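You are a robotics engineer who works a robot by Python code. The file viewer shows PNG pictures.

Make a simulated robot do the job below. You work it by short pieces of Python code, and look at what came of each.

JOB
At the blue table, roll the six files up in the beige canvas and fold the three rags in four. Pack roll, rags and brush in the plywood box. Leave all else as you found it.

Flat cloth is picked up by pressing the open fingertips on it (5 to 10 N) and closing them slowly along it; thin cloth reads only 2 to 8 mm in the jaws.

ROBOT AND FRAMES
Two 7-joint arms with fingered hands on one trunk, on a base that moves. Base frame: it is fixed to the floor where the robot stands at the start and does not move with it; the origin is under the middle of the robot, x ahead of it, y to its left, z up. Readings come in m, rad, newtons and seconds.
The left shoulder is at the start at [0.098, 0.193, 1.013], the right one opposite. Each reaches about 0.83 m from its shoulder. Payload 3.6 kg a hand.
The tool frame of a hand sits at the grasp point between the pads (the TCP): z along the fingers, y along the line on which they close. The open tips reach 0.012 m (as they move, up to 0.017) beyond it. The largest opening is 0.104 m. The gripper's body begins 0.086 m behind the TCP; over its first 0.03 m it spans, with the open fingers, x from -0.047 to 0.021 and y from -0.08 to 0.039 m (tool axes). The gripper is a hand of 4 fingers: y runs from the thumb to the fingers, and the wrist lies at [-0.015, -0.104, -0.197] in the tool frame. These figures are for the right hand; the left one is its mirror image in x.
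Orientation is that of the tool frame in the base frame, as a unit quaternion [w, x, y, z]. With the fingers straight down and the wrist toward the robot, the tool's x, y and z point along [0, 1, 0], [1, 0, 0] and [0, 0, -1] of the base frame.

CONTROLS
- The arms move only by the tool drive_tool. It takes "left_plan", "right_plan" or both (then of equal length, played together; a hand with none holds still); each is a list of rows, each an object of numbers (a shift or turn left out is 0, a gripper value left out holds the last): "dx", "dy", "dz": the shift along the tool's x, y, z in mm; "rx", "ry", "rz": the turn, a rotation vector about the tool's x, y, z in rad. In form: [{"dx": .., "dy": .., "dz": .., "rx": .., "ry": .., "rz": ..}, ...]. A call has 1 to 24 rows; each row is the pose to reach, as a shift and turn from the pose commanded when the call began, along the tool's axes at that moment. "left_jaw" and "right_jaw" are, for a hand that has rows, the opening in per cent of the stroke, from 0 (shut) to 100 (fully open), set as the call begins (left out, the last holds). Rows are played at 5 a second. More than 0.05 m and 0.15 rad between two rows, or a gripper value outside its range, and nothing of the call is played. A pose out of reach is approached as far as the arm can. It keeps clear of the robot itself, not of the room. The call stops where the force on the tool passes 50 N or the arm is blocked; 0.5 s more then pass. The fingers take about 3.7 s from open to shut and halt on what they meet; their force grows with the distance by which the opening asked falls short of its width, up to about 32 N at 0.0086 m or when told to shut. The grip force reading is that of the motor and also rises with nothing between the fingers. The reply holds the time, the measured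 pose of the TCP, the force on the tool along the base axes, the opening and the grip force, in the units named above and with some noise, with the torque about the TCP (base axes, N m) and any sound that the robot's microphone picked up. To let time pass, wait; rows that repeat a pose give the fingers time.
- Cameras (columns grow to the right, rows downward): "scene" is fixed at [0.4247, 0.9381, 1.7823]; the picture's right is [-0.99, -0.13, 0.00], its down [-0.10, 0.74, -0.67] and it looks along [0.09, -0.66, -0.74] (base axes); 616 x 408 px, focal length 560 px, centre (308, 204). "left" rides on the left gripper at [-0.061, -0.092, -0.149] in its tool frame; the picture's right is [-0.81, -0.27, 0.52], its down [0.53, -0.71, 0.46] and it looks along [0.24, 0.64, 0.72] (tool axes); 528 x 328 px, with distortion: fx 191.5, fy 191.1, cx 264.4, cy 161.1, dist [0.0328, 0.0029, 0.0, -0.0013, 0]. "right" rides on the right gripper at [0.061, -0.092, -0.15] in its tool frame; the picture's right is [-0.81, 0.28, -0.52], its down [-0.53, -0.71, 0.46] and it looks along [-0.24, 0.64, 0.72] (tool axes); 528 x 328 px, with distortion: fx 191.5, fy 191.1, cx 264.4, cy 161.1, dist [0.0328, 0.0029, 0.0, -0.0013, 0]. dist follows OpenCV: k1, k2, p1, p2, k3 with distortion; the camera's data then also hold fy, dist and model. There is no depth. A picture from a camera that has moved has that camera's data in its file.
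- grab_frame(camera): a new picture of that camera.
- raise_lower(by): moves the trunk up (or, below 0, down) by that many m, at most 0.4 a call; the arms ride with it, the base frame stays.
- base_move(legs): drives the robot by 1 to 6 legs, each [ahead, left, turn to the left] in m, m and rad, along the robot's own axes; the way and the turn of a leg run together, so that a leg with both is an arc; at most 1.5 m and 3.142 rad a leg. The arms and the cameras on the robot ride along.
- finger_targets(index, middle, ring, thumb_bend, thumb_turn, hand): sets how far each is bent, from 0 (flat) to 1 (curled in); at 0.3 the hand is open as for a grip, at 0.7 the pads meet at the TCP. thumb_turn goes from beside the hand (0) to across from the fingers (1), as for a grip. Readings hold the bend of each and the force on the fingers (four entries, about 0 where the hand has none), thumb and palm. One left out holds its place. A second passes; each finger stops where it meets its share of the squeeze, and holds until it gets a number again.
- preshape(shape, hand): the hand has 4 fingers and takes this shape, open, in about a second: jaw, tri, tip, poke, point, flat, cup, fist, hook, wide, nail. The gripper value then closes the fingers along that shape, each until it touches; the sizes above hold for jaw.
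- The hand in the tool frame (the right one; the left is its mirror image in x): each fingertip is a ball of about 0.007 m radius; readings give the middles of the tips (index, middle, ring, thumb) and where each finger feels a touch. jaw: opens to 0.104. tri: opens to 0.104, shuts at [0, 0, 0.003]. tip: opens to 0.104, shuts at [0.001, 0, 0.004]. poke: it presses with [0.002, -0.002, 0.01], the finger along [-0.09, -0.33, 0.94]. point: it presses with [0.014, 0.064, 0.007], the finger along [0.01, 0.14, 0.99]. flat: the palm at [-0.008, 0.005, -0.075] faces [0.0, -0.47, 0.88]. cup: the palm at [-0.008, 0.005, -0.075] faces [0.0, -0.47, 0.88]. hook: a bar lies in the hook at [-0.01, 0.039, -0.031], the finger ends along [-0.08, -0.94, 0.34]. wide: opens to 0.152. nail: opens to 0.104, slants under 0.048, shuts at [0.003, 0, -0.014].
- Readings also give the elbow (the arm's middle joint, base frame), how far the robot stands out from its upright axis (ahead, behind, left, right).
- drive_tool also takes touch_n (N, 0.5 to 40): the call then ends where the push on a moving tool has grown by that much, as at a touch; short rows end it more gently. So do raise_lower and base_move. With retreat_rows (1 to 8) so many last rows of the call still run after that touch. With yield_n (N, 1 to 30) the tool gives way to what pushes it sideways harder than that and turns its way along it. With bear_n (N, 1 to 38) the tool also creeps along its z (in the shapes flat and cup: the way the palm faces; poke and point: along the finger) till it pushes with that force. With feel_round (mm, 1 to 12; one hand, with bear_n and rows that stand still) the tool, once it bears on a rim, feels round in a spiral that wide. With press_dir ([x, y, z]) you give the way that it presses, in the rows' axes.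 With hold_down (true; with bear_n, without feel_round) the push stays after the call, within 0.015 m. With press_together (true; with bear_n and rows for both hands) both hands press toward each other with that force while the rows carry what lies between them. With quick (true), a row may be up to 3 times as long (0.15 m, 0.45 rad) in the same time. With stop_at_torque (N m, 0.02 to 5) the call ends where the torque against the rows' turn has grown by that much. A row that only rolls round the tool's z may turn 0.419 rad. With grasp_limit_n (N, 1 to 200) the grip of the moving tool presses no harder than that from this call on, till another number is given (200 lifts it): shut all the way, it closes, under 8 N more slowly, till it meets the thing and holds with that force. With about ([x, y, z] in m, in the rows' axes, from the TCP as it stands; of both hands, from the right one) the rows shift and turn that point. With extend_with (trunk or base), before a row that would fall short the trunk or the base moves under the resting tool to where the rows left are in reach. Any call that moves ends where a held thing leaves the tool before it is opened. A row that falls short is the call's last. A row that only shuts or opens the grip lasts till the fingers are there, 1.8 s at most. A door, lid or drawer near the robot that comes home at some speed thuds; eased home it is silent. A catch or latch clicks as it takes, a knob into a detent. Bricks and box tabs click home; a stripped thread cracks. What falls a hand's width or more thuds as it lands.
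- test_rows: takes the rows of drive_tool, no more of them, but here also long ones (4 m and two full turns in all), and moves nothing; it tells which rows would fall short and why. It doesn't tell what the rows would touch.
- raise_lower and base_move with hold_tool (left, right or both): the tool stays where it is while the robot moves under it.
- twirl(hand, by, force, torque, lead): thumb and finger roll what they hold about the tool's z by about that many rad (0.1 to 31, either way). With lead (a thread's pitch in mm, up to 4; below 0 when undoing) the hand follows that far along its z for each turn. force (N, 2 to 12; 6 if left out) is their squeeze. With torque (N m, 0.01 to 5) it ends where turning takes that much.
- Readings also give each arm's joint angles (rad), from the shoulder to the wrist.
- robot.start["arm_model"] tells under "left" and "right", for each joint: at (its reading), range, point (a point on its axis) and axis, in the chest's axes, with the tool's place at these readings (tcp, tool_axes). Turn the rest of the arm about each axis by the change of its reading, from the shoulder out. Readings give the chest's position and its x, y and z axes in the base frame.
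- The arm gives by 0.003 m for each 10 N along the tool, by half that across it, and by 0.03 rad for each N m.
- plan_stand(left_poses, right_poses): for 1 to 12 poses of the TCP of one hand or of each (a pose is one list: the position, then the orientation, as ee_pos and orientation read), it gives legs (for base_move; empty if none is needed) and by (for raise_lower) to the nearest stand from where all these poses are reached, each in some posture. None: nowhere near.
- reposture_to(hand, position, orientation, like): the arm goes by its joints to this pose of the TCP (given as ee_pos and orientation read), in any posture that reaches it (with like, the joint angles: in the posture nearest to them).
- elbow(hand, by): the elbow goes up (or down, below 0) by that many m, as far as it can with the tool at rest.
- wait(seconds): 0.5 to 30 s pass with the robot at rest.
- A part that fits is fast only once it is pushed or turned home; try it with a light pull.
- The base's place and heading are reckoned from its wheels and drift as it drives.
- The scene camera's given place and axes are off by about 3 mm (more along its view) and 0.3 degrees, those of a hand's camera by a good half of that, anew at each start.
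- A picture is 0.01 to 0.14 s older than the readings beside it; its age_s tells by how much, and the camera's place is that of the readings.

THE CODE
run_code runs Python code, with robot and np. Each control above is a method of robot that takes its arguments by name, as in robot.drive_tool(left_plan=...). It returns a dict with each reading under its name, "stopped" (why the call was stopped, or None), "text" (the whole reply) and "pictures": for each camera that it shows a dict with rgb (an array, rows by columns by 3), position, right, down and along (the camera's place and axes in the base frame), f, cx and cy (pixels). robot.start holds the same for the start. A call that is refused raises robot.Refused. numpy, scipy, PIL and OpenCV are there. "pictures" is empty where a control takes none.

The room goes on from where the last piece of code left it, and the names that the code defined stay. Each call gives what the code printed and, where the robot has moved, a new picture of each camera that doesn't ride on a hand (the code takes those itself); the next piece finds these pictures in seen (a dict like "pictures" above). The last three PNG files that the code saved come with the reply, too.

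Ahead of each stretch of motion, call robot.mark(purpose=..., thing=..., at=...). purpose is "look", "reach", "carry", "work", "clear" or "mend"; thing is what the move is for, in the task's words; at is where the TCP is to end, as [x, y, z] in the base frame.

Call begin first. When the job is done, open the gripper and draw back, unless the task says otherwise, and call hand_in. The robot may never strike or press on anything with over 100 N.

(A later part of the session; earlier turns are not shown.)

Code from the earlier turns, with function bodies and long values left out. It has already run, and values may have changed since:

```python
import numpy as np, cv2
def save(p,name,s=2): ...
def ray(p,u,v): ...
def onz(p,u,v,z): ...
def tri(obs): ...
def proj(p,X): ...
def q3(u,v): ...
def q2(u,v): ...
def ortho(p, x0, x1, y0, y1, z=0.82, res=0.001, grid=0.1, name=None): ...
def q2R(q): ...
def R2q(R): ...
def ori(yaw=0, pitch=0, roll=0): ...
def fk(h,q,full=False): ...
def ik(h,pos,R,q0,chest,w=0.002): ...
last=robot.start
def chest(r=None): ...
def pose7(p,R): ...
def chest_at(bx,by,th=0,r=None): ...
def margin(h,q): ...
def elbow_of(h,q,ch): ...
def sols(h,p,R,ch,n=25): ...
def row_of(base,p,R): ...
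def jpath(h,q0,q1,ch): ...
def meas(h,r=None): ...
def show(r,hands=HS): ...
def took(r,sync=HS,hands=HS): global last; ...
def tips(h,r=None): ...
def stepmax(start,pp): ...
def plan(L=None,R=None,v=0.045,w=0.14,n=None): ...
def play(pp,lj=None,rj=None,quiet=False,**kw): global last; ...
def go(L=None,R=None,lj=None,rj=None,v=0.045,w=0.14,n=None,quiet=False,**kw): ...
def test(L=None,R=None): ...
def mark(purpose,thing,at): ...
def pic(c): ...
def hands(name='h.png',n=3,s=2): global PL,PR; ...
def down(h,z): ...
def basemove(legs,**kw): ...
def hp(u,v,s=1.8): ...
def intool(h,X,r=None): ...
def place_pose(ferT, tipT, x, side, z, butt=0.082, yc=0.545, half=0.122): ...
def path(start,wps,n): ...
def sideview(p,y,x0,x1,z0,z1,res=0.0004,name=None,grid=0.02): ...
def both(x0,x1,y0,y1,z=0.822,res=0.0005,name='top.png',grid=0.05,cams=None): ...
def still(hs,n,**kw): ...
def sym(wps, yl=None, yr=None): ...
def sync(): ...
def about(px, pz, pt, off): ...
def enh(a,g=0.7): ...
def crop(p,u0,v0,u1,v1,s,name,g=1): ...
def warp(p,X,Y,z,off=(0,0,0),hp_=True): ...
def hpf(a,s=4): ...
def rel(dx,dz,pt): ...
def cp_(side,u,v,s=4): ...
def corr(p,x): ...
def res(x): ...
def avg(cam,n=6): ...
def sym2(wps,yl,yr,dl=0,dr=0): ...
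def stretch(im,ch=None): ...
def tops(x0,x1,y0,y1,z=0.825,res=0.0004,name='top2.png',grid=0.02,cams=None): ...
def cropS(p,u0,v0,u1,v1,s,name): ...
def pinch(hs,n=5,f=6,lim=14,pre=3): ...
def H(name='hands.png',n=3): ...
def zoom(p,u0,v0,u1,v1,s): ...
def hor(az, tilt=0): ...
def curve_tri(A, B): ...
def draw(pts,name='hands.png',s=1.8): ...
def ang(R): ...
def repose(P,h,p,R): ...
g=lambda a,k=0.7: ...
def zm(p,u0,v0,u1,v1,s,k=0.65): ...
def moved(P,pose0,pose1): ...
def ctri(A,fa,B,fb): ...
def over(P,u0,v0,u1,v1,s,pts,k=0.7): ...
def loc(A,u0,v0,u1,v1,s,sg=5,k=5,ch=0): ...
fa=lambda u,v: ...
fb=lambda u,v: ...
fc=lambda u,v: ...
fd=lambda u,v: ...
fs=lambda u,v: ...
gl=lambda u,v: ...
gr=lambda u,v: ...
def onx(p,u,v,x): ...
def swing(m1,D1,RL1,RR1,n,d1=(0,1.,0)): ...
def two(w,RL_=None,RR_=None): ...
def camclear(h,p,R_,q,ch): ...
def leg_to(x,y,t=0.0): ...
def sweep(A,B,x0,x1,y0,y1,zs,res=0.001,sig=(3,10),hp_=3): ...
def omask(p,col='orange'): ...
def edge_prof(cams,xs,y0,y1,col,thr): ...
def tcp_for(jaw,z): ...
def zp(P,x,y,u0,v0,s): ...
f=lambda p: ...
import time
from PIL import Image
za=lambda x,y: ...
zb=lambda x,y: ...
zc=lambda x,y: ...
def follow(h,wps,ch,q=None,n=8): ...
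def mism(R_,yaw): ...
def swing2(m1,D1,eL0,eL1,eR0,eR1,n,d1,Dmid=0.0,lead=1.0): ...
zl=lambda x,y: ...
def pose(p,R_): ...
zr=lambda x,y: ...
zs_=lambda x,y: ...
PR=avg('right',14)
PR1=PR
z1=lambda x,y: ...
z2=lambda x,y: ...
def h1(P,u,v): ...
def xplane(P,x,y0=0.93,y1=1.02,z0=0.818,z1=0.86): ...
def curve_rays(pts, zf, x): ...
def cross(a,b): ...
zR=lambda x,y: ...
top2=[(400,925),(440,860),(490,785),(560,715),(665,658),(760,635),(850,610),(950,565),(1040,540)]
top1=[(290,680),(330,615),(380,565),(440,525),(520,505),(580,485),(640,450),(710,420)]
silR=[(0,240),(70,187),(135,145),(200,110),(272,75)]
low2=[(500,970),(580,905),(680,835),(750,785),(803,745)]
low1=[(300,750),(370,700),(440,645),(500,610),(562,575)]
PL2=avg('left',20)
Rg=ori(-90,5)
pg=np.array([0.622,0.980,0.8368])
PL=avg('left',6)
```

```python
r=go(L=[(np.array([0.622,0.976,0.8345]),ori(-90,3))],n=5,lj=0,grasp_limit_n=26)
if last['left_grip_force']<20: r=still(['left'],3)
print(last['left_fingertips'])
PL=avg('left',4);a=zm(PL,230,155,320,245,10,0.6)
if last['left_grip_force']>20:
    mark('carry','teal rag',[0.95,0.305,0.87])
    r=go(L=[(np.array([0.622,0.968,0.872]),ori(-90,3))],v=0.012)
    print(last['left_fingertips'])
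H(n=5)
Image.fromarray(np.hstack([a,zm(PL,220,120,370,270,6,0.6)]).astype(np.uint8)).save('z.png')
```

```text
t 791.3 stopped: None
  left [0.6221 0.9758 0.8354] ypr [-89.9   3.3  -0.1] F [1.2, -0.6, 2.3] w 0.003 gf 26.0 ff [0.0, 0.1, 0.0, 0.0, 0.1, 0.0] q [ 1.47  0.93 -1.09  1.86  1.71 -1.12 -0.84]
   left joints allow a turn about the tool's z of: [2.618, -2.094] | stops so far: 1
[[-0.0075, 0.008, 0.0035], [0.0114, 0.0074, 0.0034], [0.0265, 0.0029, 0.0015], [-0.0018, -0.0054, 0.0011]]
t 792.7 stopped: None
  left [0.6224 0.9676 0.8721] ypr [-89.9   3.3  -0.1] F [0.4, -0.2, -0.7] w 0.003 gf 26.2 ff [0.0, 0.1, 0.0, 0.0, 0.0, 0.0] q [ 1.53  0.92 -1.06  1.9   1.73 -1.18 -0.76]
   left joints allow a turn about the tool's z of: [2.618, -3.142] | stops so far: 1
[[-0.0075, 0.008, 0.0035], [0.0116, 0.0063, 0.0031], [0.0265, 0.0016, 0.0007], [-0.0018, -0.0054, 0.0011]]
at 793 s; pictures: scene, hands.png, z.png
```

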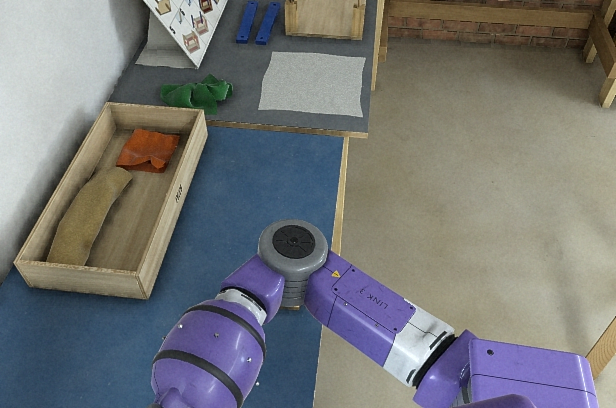

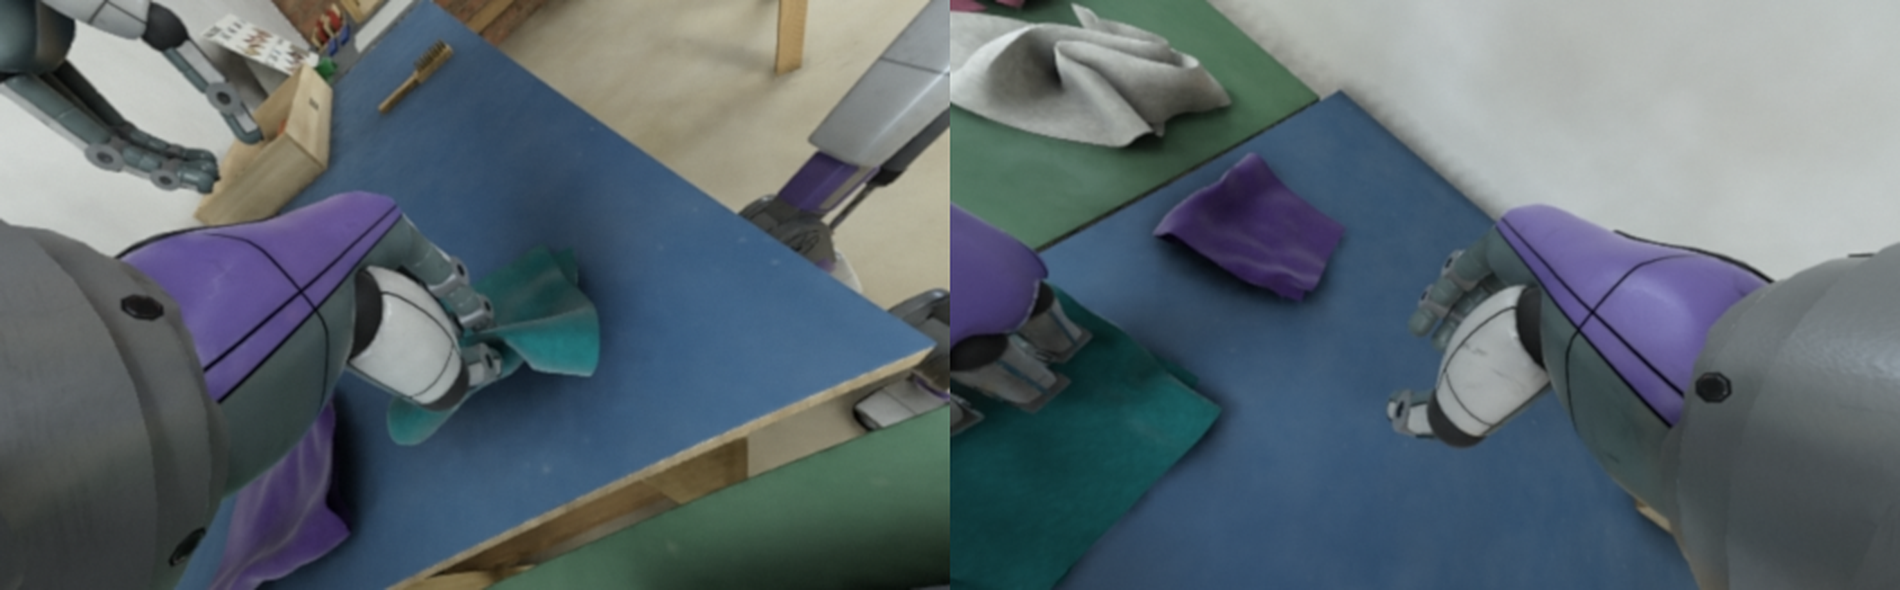

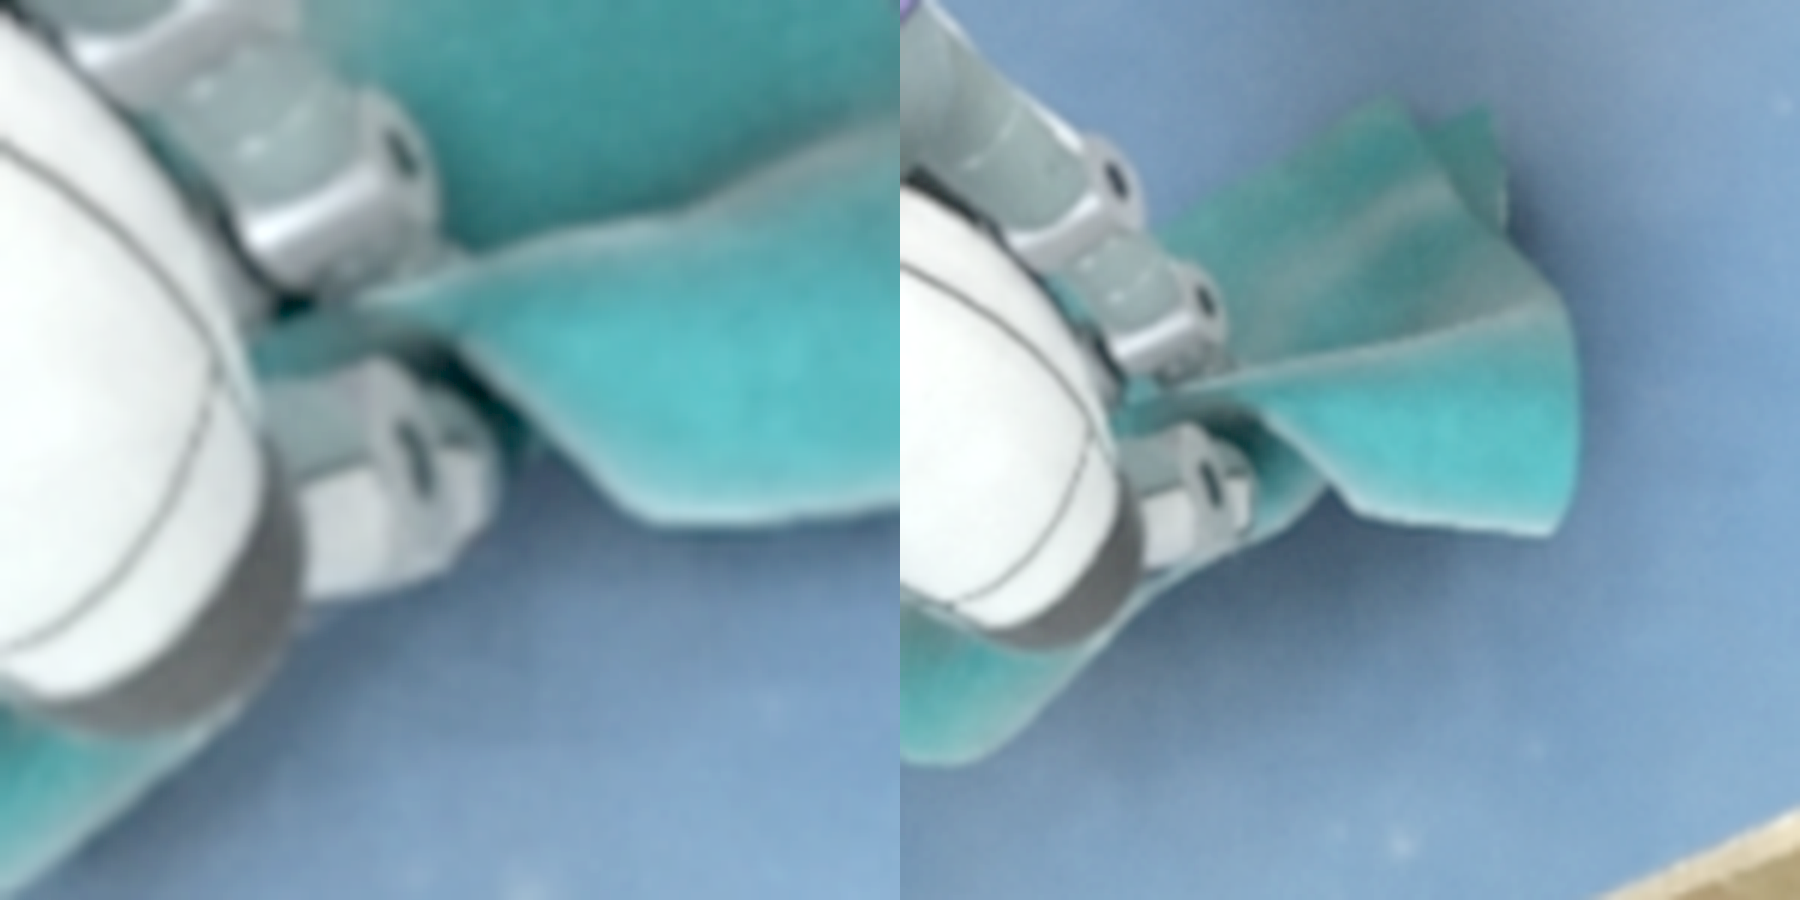

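```python
Lw=[((0.627,0.962,0.915),ori(-88,2)),((0.645,0.972,0.972),ori(-72,1)),((0.685,0.992,0.997),ori(-32,0)),((0.705,0.995,1.0),ori(0,0))]
test(L=Lw)
r=go(L=Lw,v=0.02,w=0.1)
print(last['left_fingertips'])
time.sleep(2);H(n=6)
```

```text
every row is in reach
t 799.5 stopped: None
  left [0.7054 0.9953 1.0004] ypr [-0.2 -0.1 -0.1] F [0.2, -0.7, -0.3] w 0.0 gf 25.6 ff [0.1, 0.1, 0.1, 0.1, 0.0, 0.1] q [ 1.93  0.8  -1.13  2.05  1.   -1.64  1.1 ]
   left joints allow a turn about the tool's z of: [3.491, -2.443] | stops so far: 1
[[-0.0077, 0.0069, 0.0032], [0.0103, 0.0073, 0.0046], [0.0272, 0.0003, 0.0012], [0.0009, -0.0039, 0.0006]]
at 800 s; pictures: scene, hands.png
```

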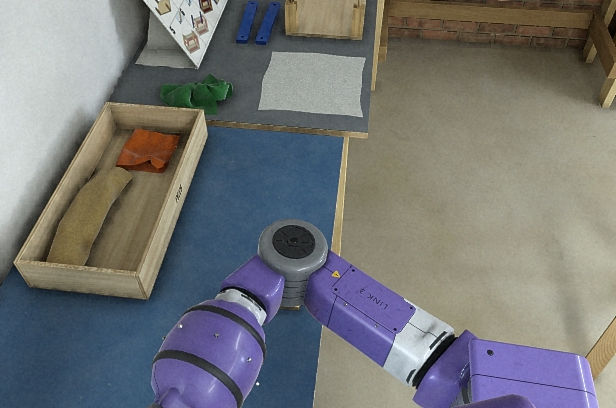

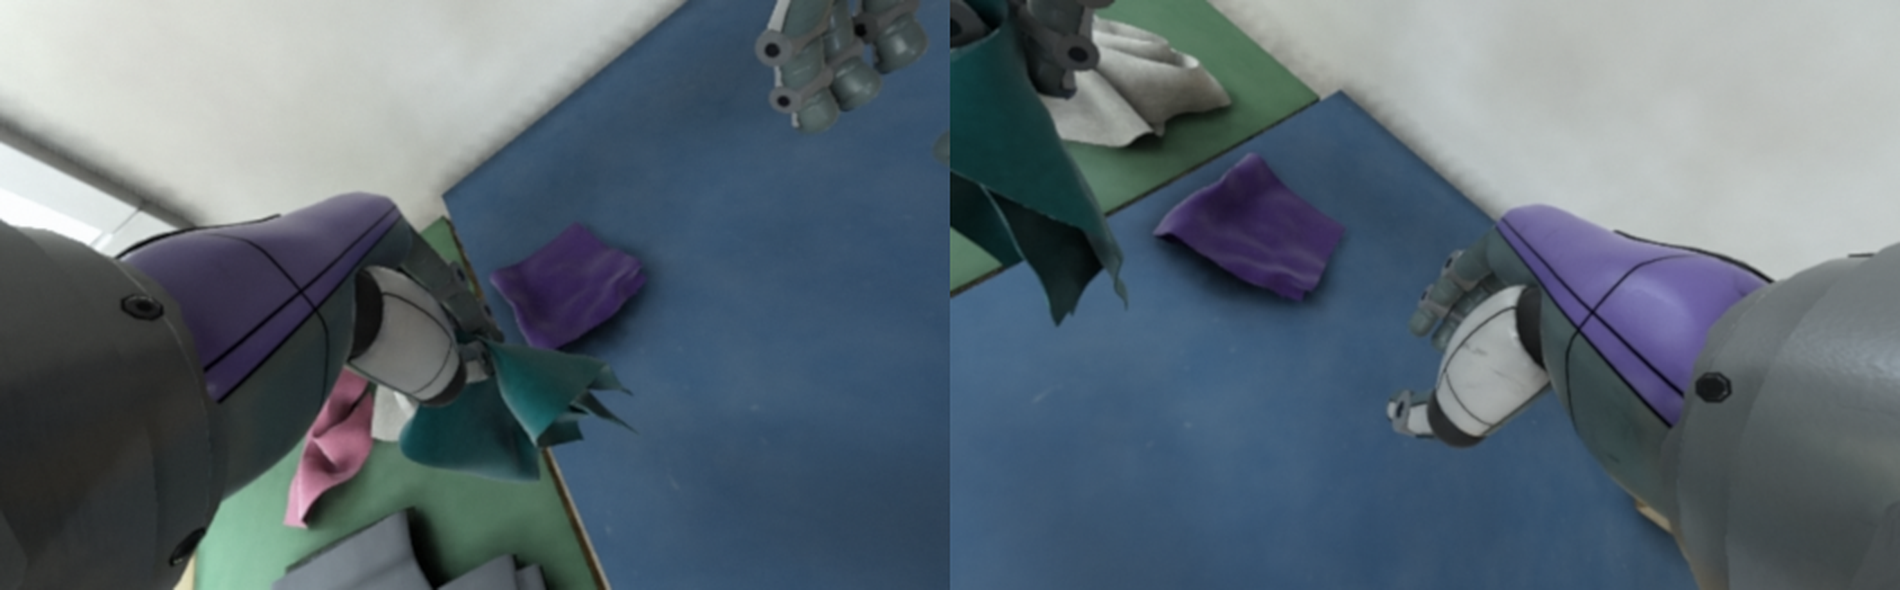

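```python
a=np.hstack([zm(PL,210,165,370,285,6,0.5),zm(PR,0,0,120,190,3.79,0.5)[:720]]);Image.fromarray(a.astype(np.uint8)).save('z1.png')
basemove([leg_to(0.23,0.17)])
print(last['robot x, y, heading'],last['left_fingertips'])
time.sleep(2);H(n=6);S=avg('scene',10);Sx=dict(S);Sx['position']=np.array(S['position'])+[0.002,0.011,0]
Image.fromarray(np.hstack([zm(PL,210,165,370,315,6,0.5),zm(S,100,140,250,290,6,0.7)]).astype(np.uint8)).save('z.png')
```

```text
t 806.0 stopped: None
  left [0.7612 0.3171 1.0002] ypr [ 0.4 -0.2  0. ] F [0.5, -0.9, -0.7] w 0.0 gf 26.2 ff [0.0, 0.0, 0.0, 0.1, 0.0, 0.0] q [ 1.93  0.8  -1.13  2.05  1.   -1.64  1.11]
  right [0.7677 0.1205 0.9858] ypr [ 5.6 -0.2 -0.1] F [0.3, 0.3, -0.2] w 0.0329 gf 0.0 ff [0.0, 0.0, 0.1, 0.0, 0.0, 0.0] q [ 2.17  0.65 -1.48  1.98  1.06 -1.46  1.25]
   stops so far: 1
[0.2284, 0.1779, 0.006] [[-0.0077, 0.0069, 0.0032], [0.0103, 0.0073, 0.0046], [0.0272, 0.0003, 0.0012], [0.0009, -0.0039, 0.0006]]
at 807 s; pictures: scene, z1.png, hands.png, z.png
```

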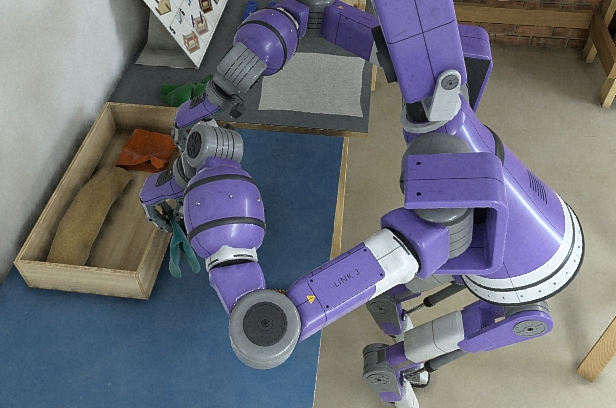

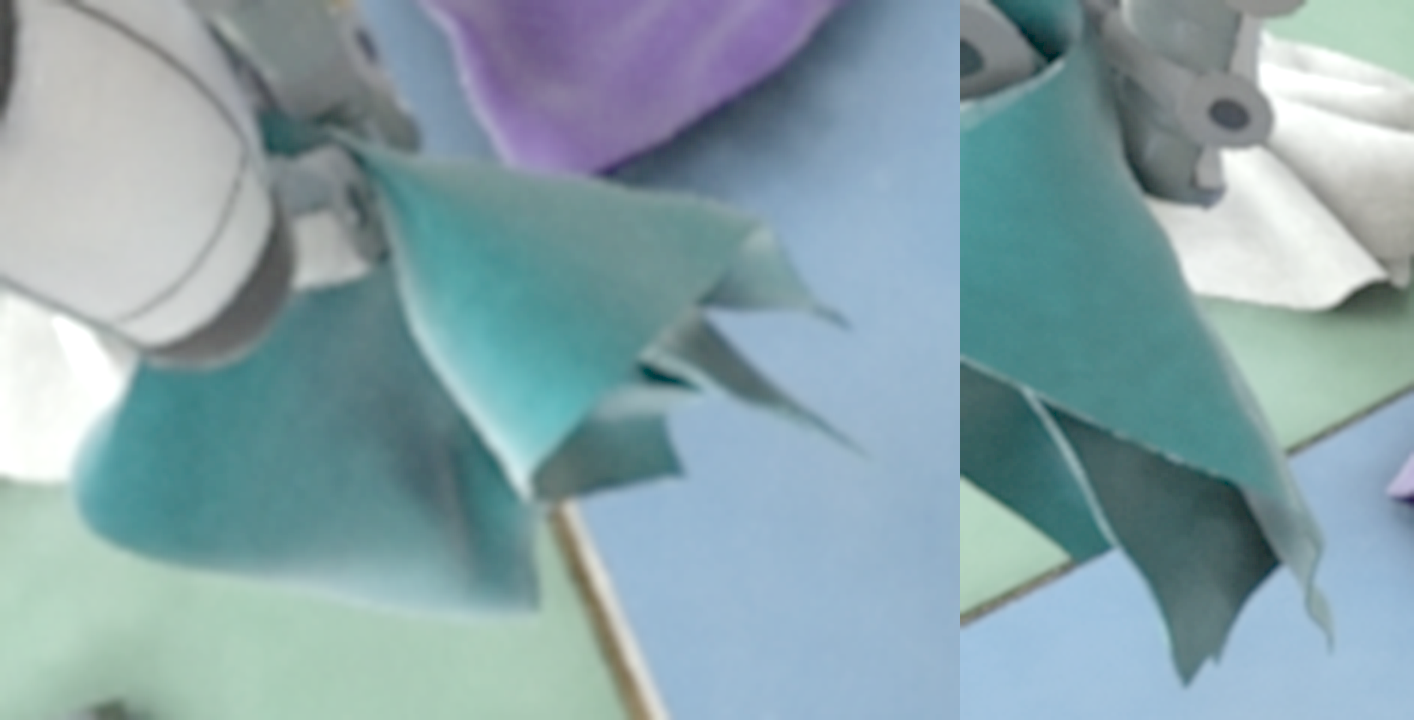

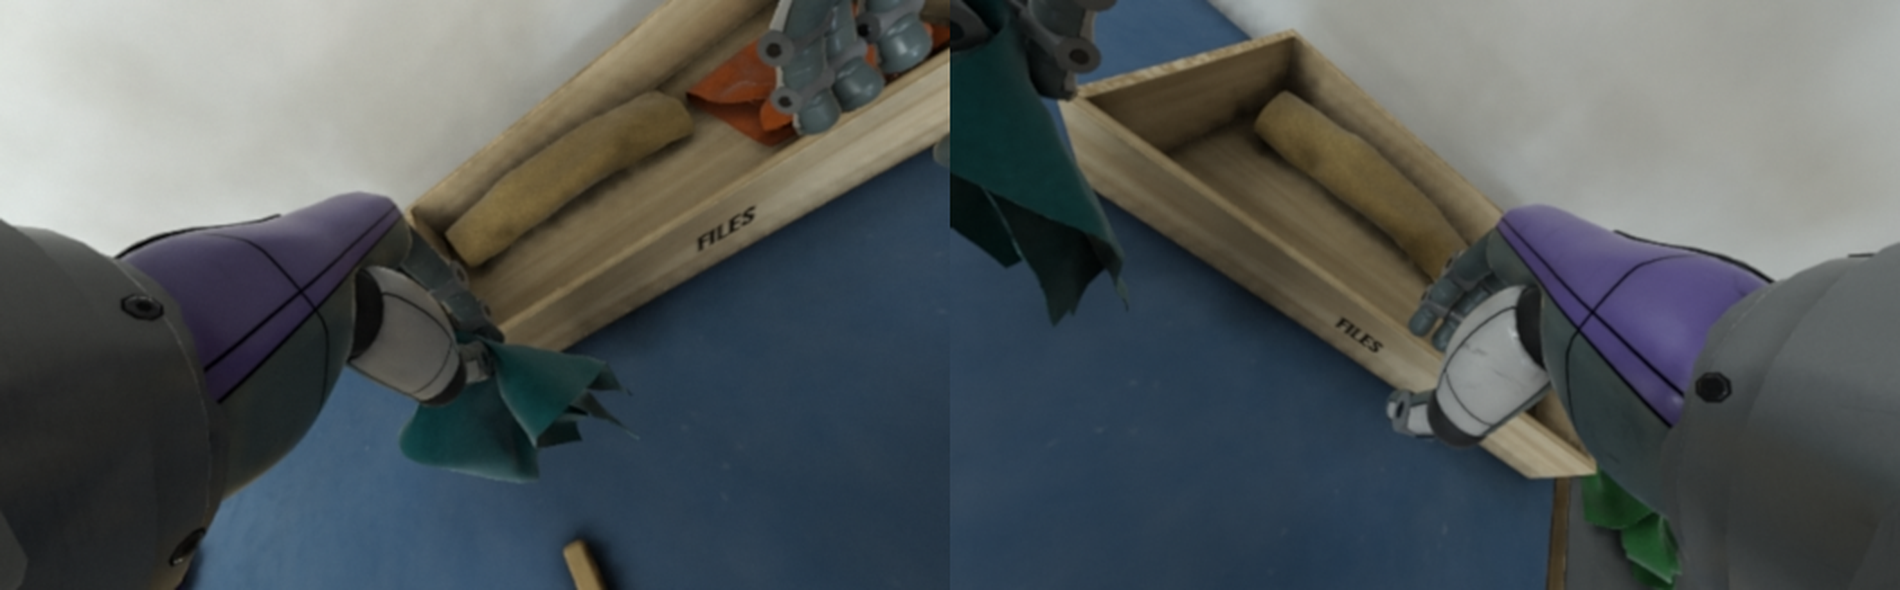

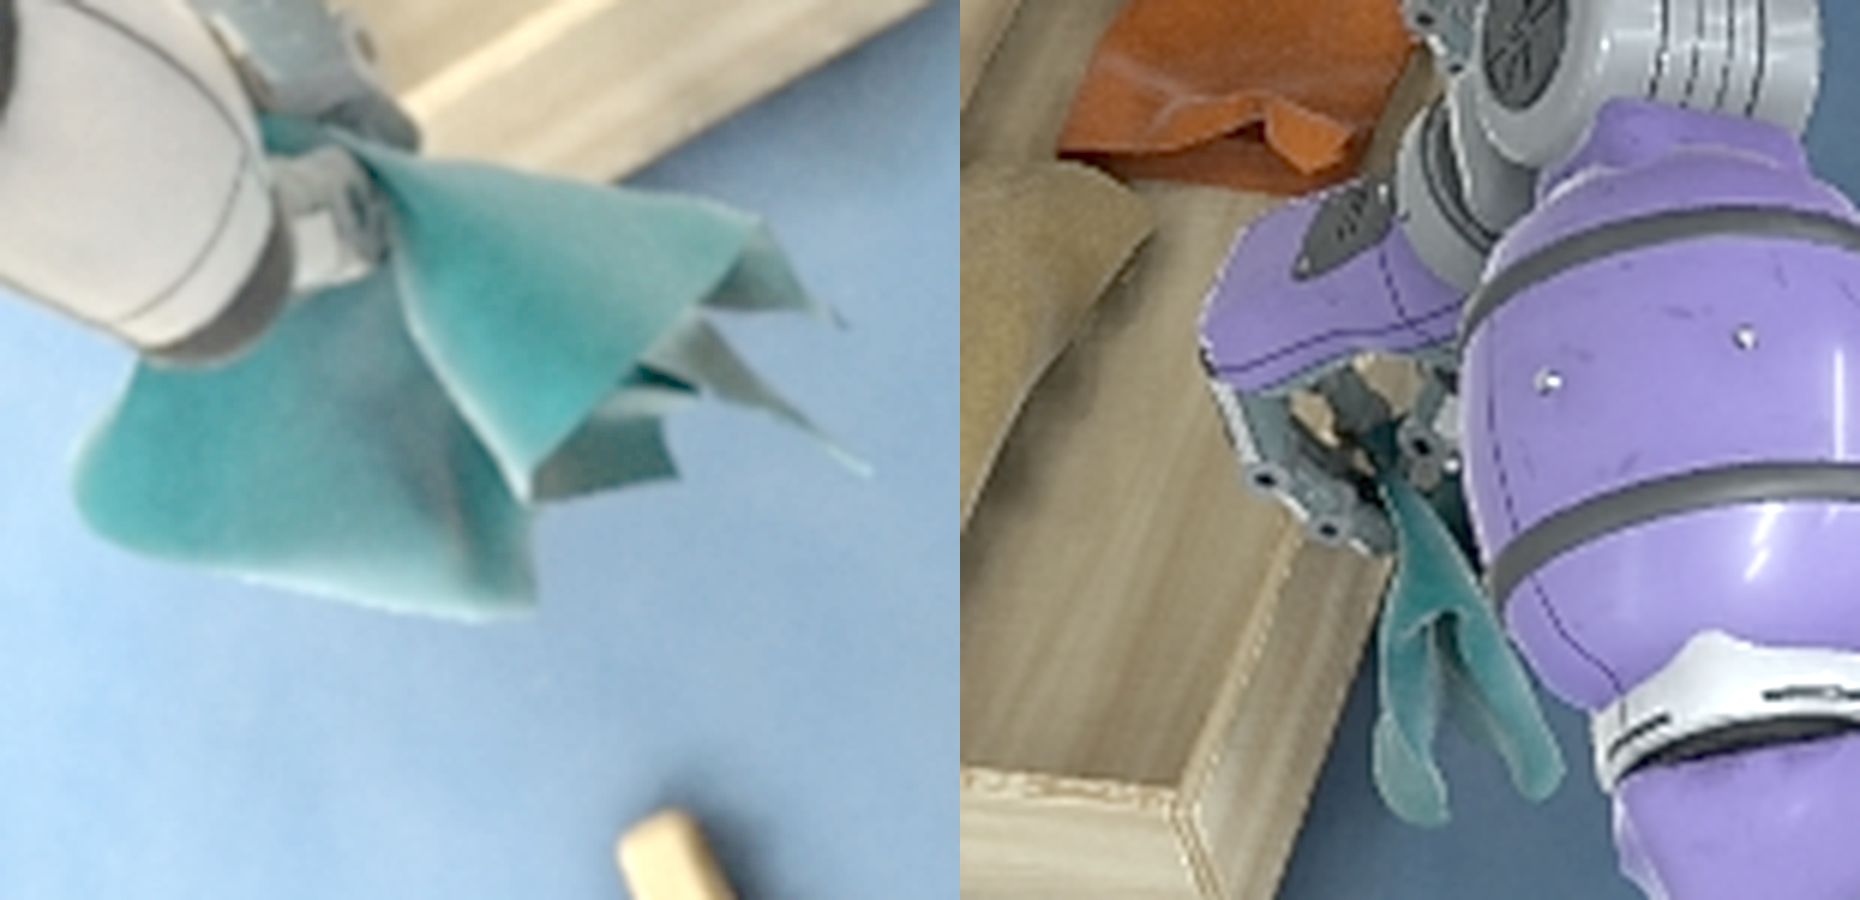

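```python
PL=avg('left',8);PR=avg('right',8)
ims=[np.array(ortho(p,0.80,1.10,0.02,0.42,z=z,res=0.00045,grid=0.02)) for p,z in ((PR,0.905),(PR,0.835))]
Image.fromarray(np.hstack(ims)).save('s0.png')
ims=[np.array(ortho(p,0.80,1.10,0.02,0.42,z=z,res=0.00045,grid=0.02)) for p,z in ((PL,0.835),(Sx,0.835))]
Image.fromarray(np.hstack(ims)).save('z.png')
print(tri([hp(1293,31),zp(Sx,14+.5,263+.5,0,0,1)]),onz(*hp(1293,31),0.905),onz(*hp(1066,90),0.905))
```

```text
(array([1.0723, 0.3918, 0.9028]), [0.0009, 0.0009]) [1.07   0.3899 0.905 ] [0.83   0.3882 0.905 ]
at 807 s; pictures: s0.png, z.png
```

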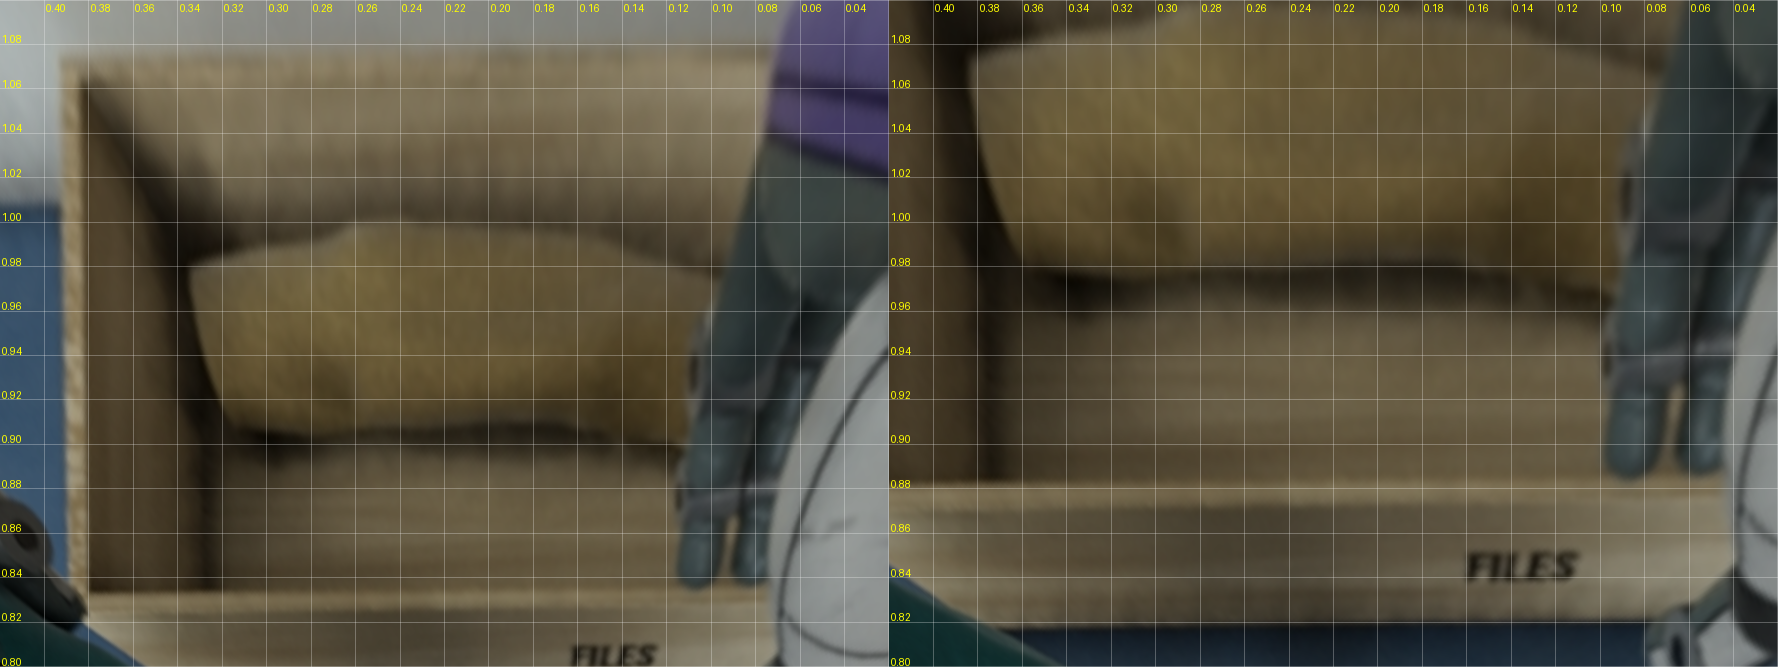

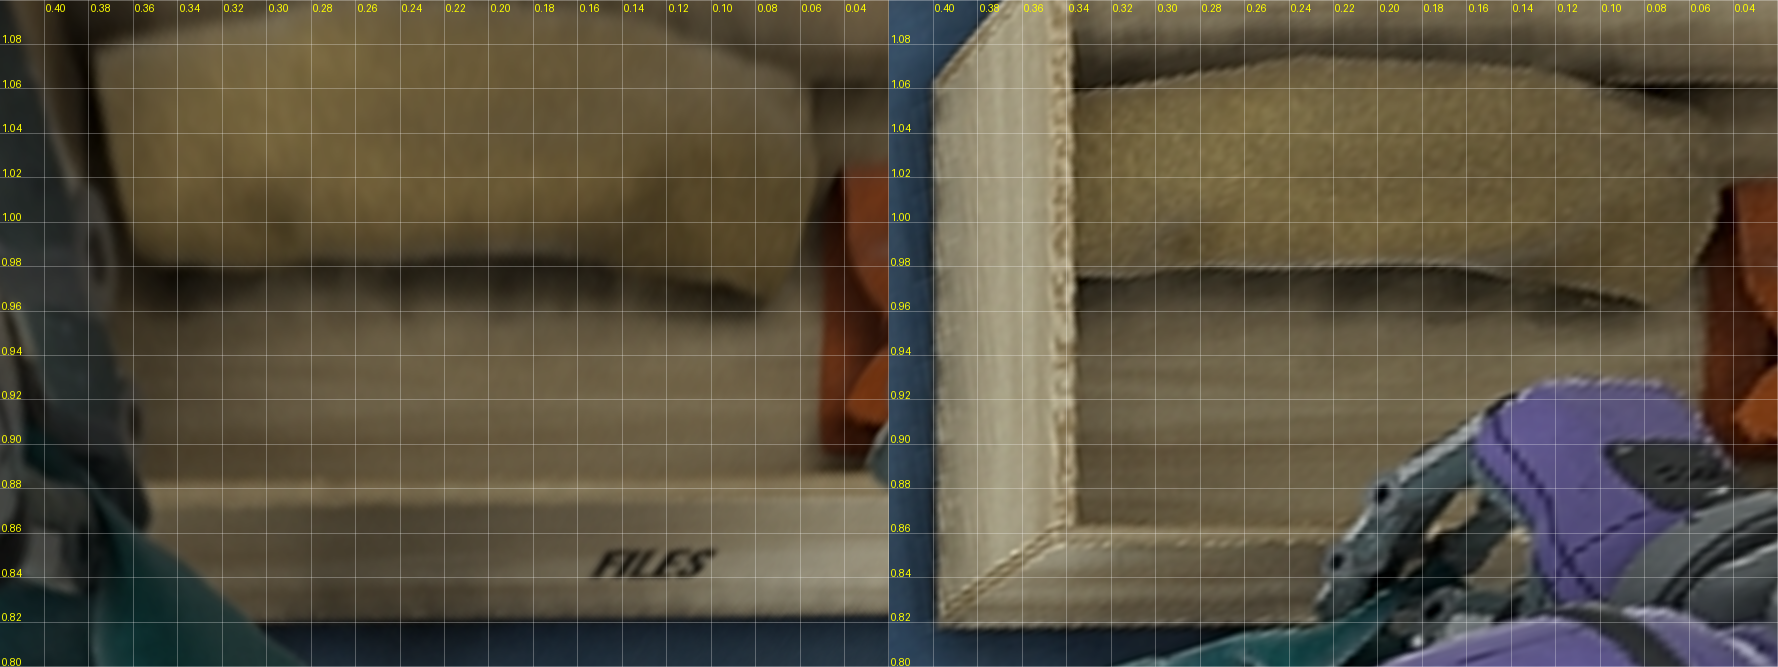

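```python
y=0.300
B=[((0.79,0.305,0.975),ori(0,-2)),((0.822,y,0.95),ori(0,-4)),((0.865,y,0.932),ori(0,-8)),((0.897,y,0.909),ori(0,-8))]
B2=[((0.93,y,0.888),ori(0,-6)),((0.958,y,0.868),ori(0,-3))]
test(L=B+B2)
mark('carry','teal rag',B2[-1][0])
r=go(L=B,v=0.016)
H(n=5);S=avg('scene',6)
Image.fromarray(np.hstack([zm(PL,190,148,370,328,5,0.5),zm(S,70,190,190,310,7.5,0.7)]).astype(np.uint8)).save('z.png')
```

```text
every row is in reach
t 810.3 stopped: None
  left [0.8975 0.3005 0.9091] ypr [-0.1 -7.9 -0.1] F [0.6, 0.0, 0.0] w 0.0 gf 25.9 ff [0.0, 0.0, 0.0, 0.0, 0.0, 0.0] q [ 1.89  0.46 -1.23  1.25  0.97 -1.36  0.74]
   left joints allow a turn about the tool's z of: [1.222, -1.222] | stops so far: 1
at 811 s; pictures: scene, hands.png, z.png
```

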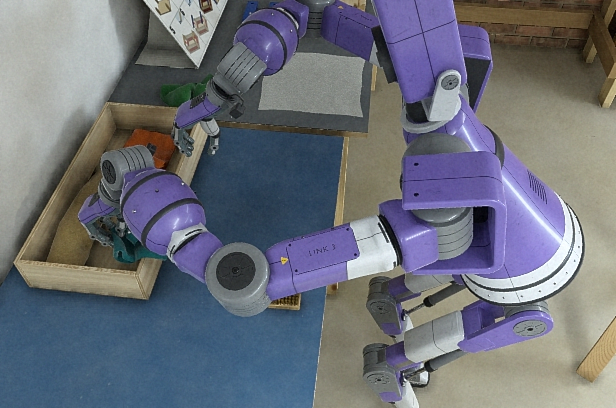

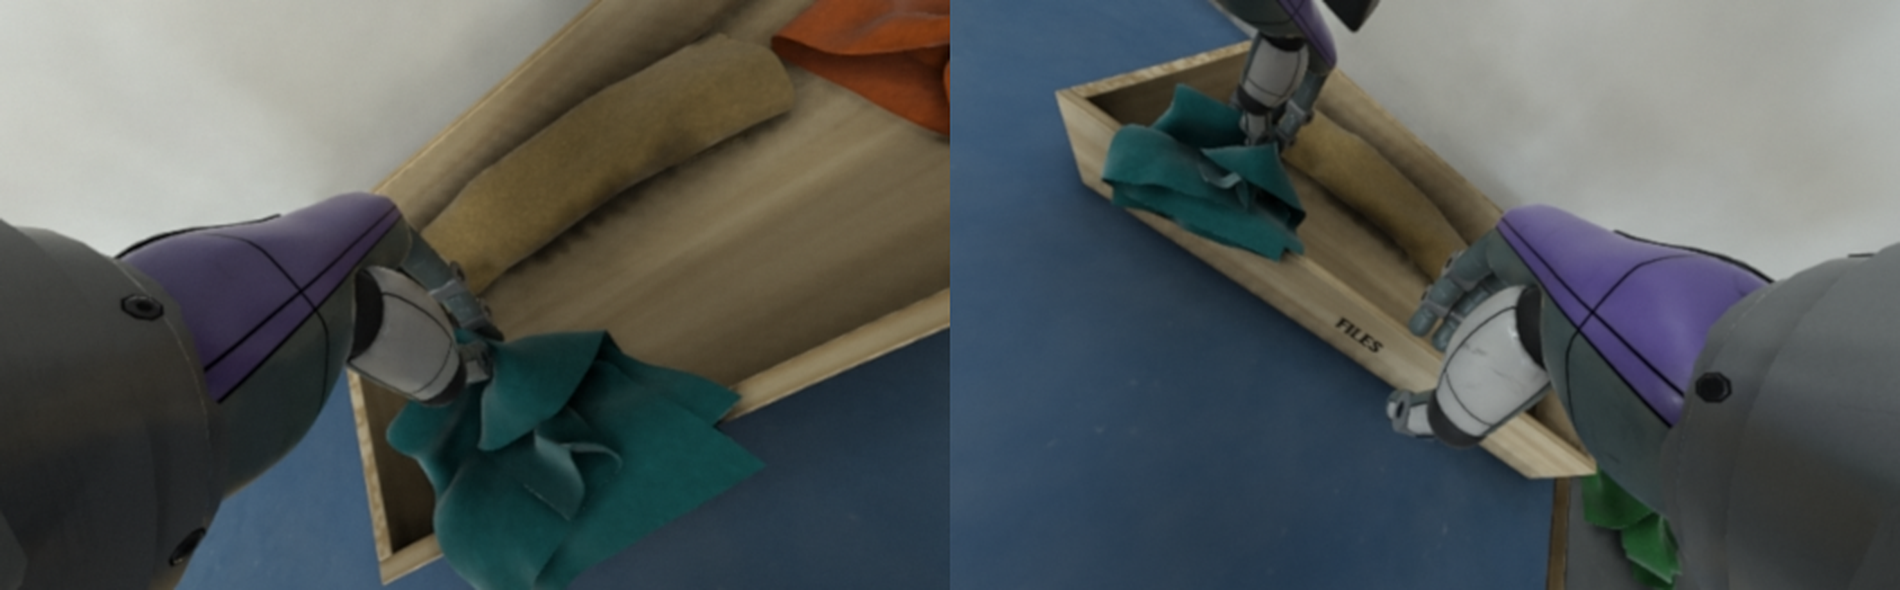

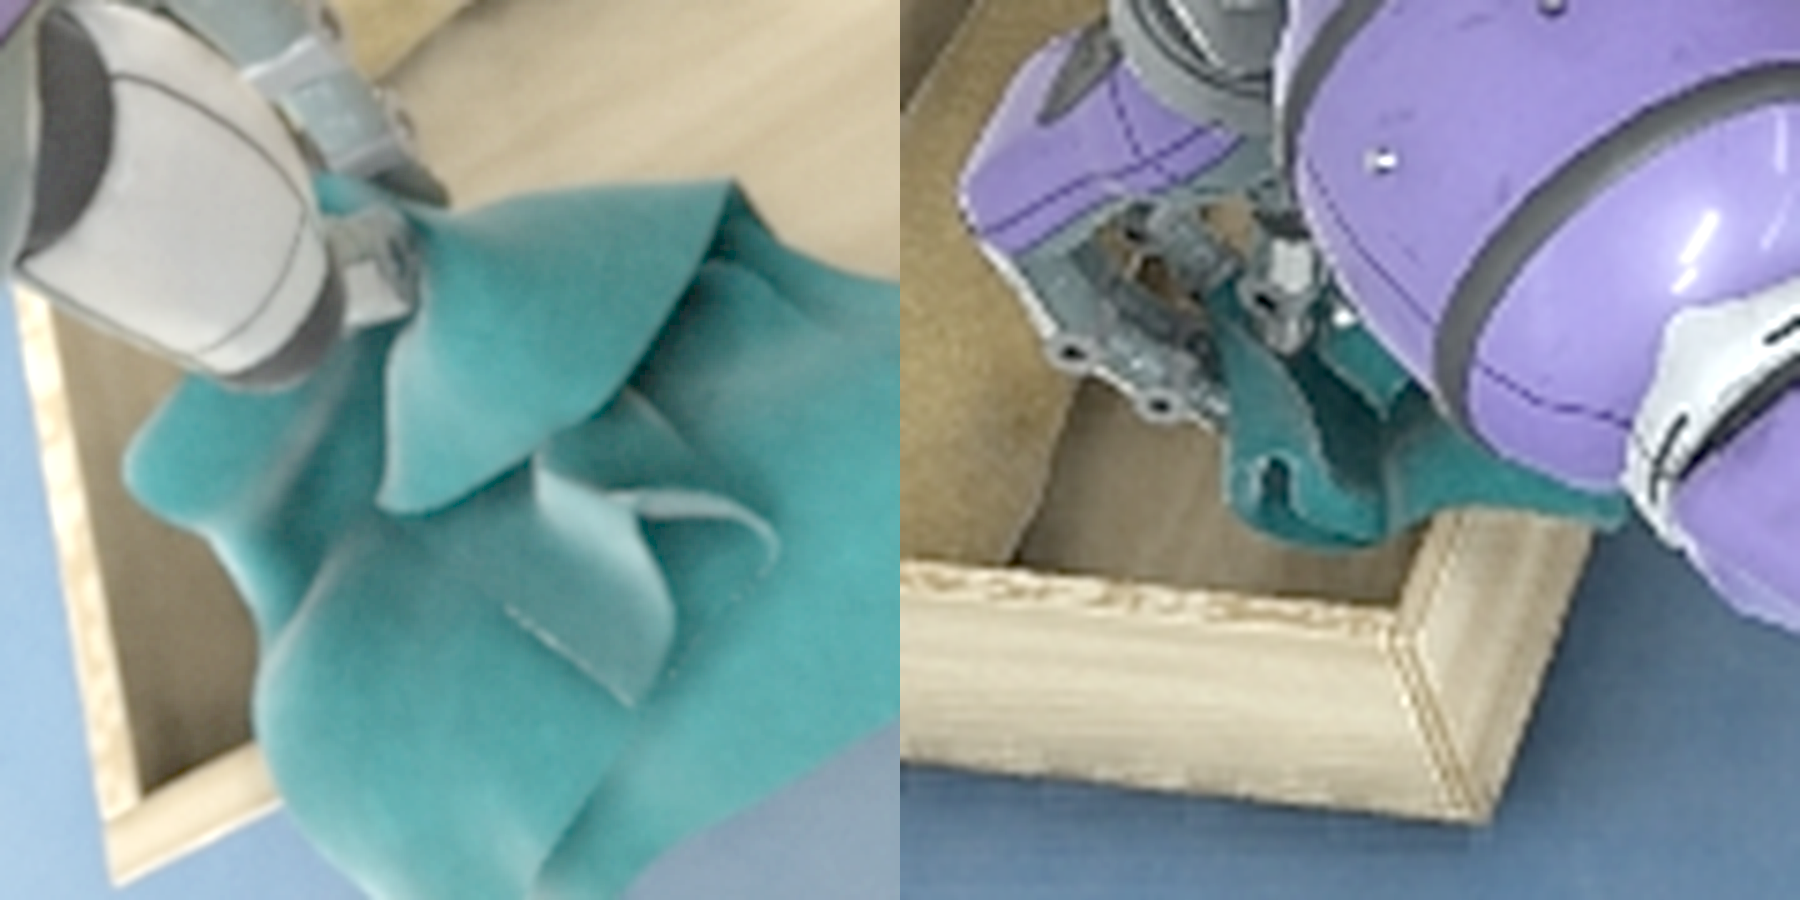

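```python
B2=[((0.93,y,0.890),ori(6,-12)),((0.962,y,0.870),ori(10,-12))]
test(L=B2)
r=go(L=B2,v=0.014)
time.sleep(1.5);H(n=5);S=avg('scene',6)
Image.fromarray(np.hstack([zm(PL,190,148,370,328,5,0.5),zm(S,50,190,170,310,7.5,0.7)]).astype(np.uint8)).save('z.png')
```

```text
every row is in reach
t 812.7 stopped: None
  left [0.9624 0.3013 0.8694] ypr [  9.9 -12.1  -0.1] F [0.4, -0.3, -0.6] w 0.0 gf 26.1 ff [0.1, 0.0, 0.1, 0.0, 0.1, 0.0] q [ 1.96  0.04 -1.2   0.34  0.98 -1.17  0.49]
   left joints allow a turn about the tool's z of: [0.349, 0.0] | stops so far: 1
at 813 s; pictures: scene, hands.png, z.png
```

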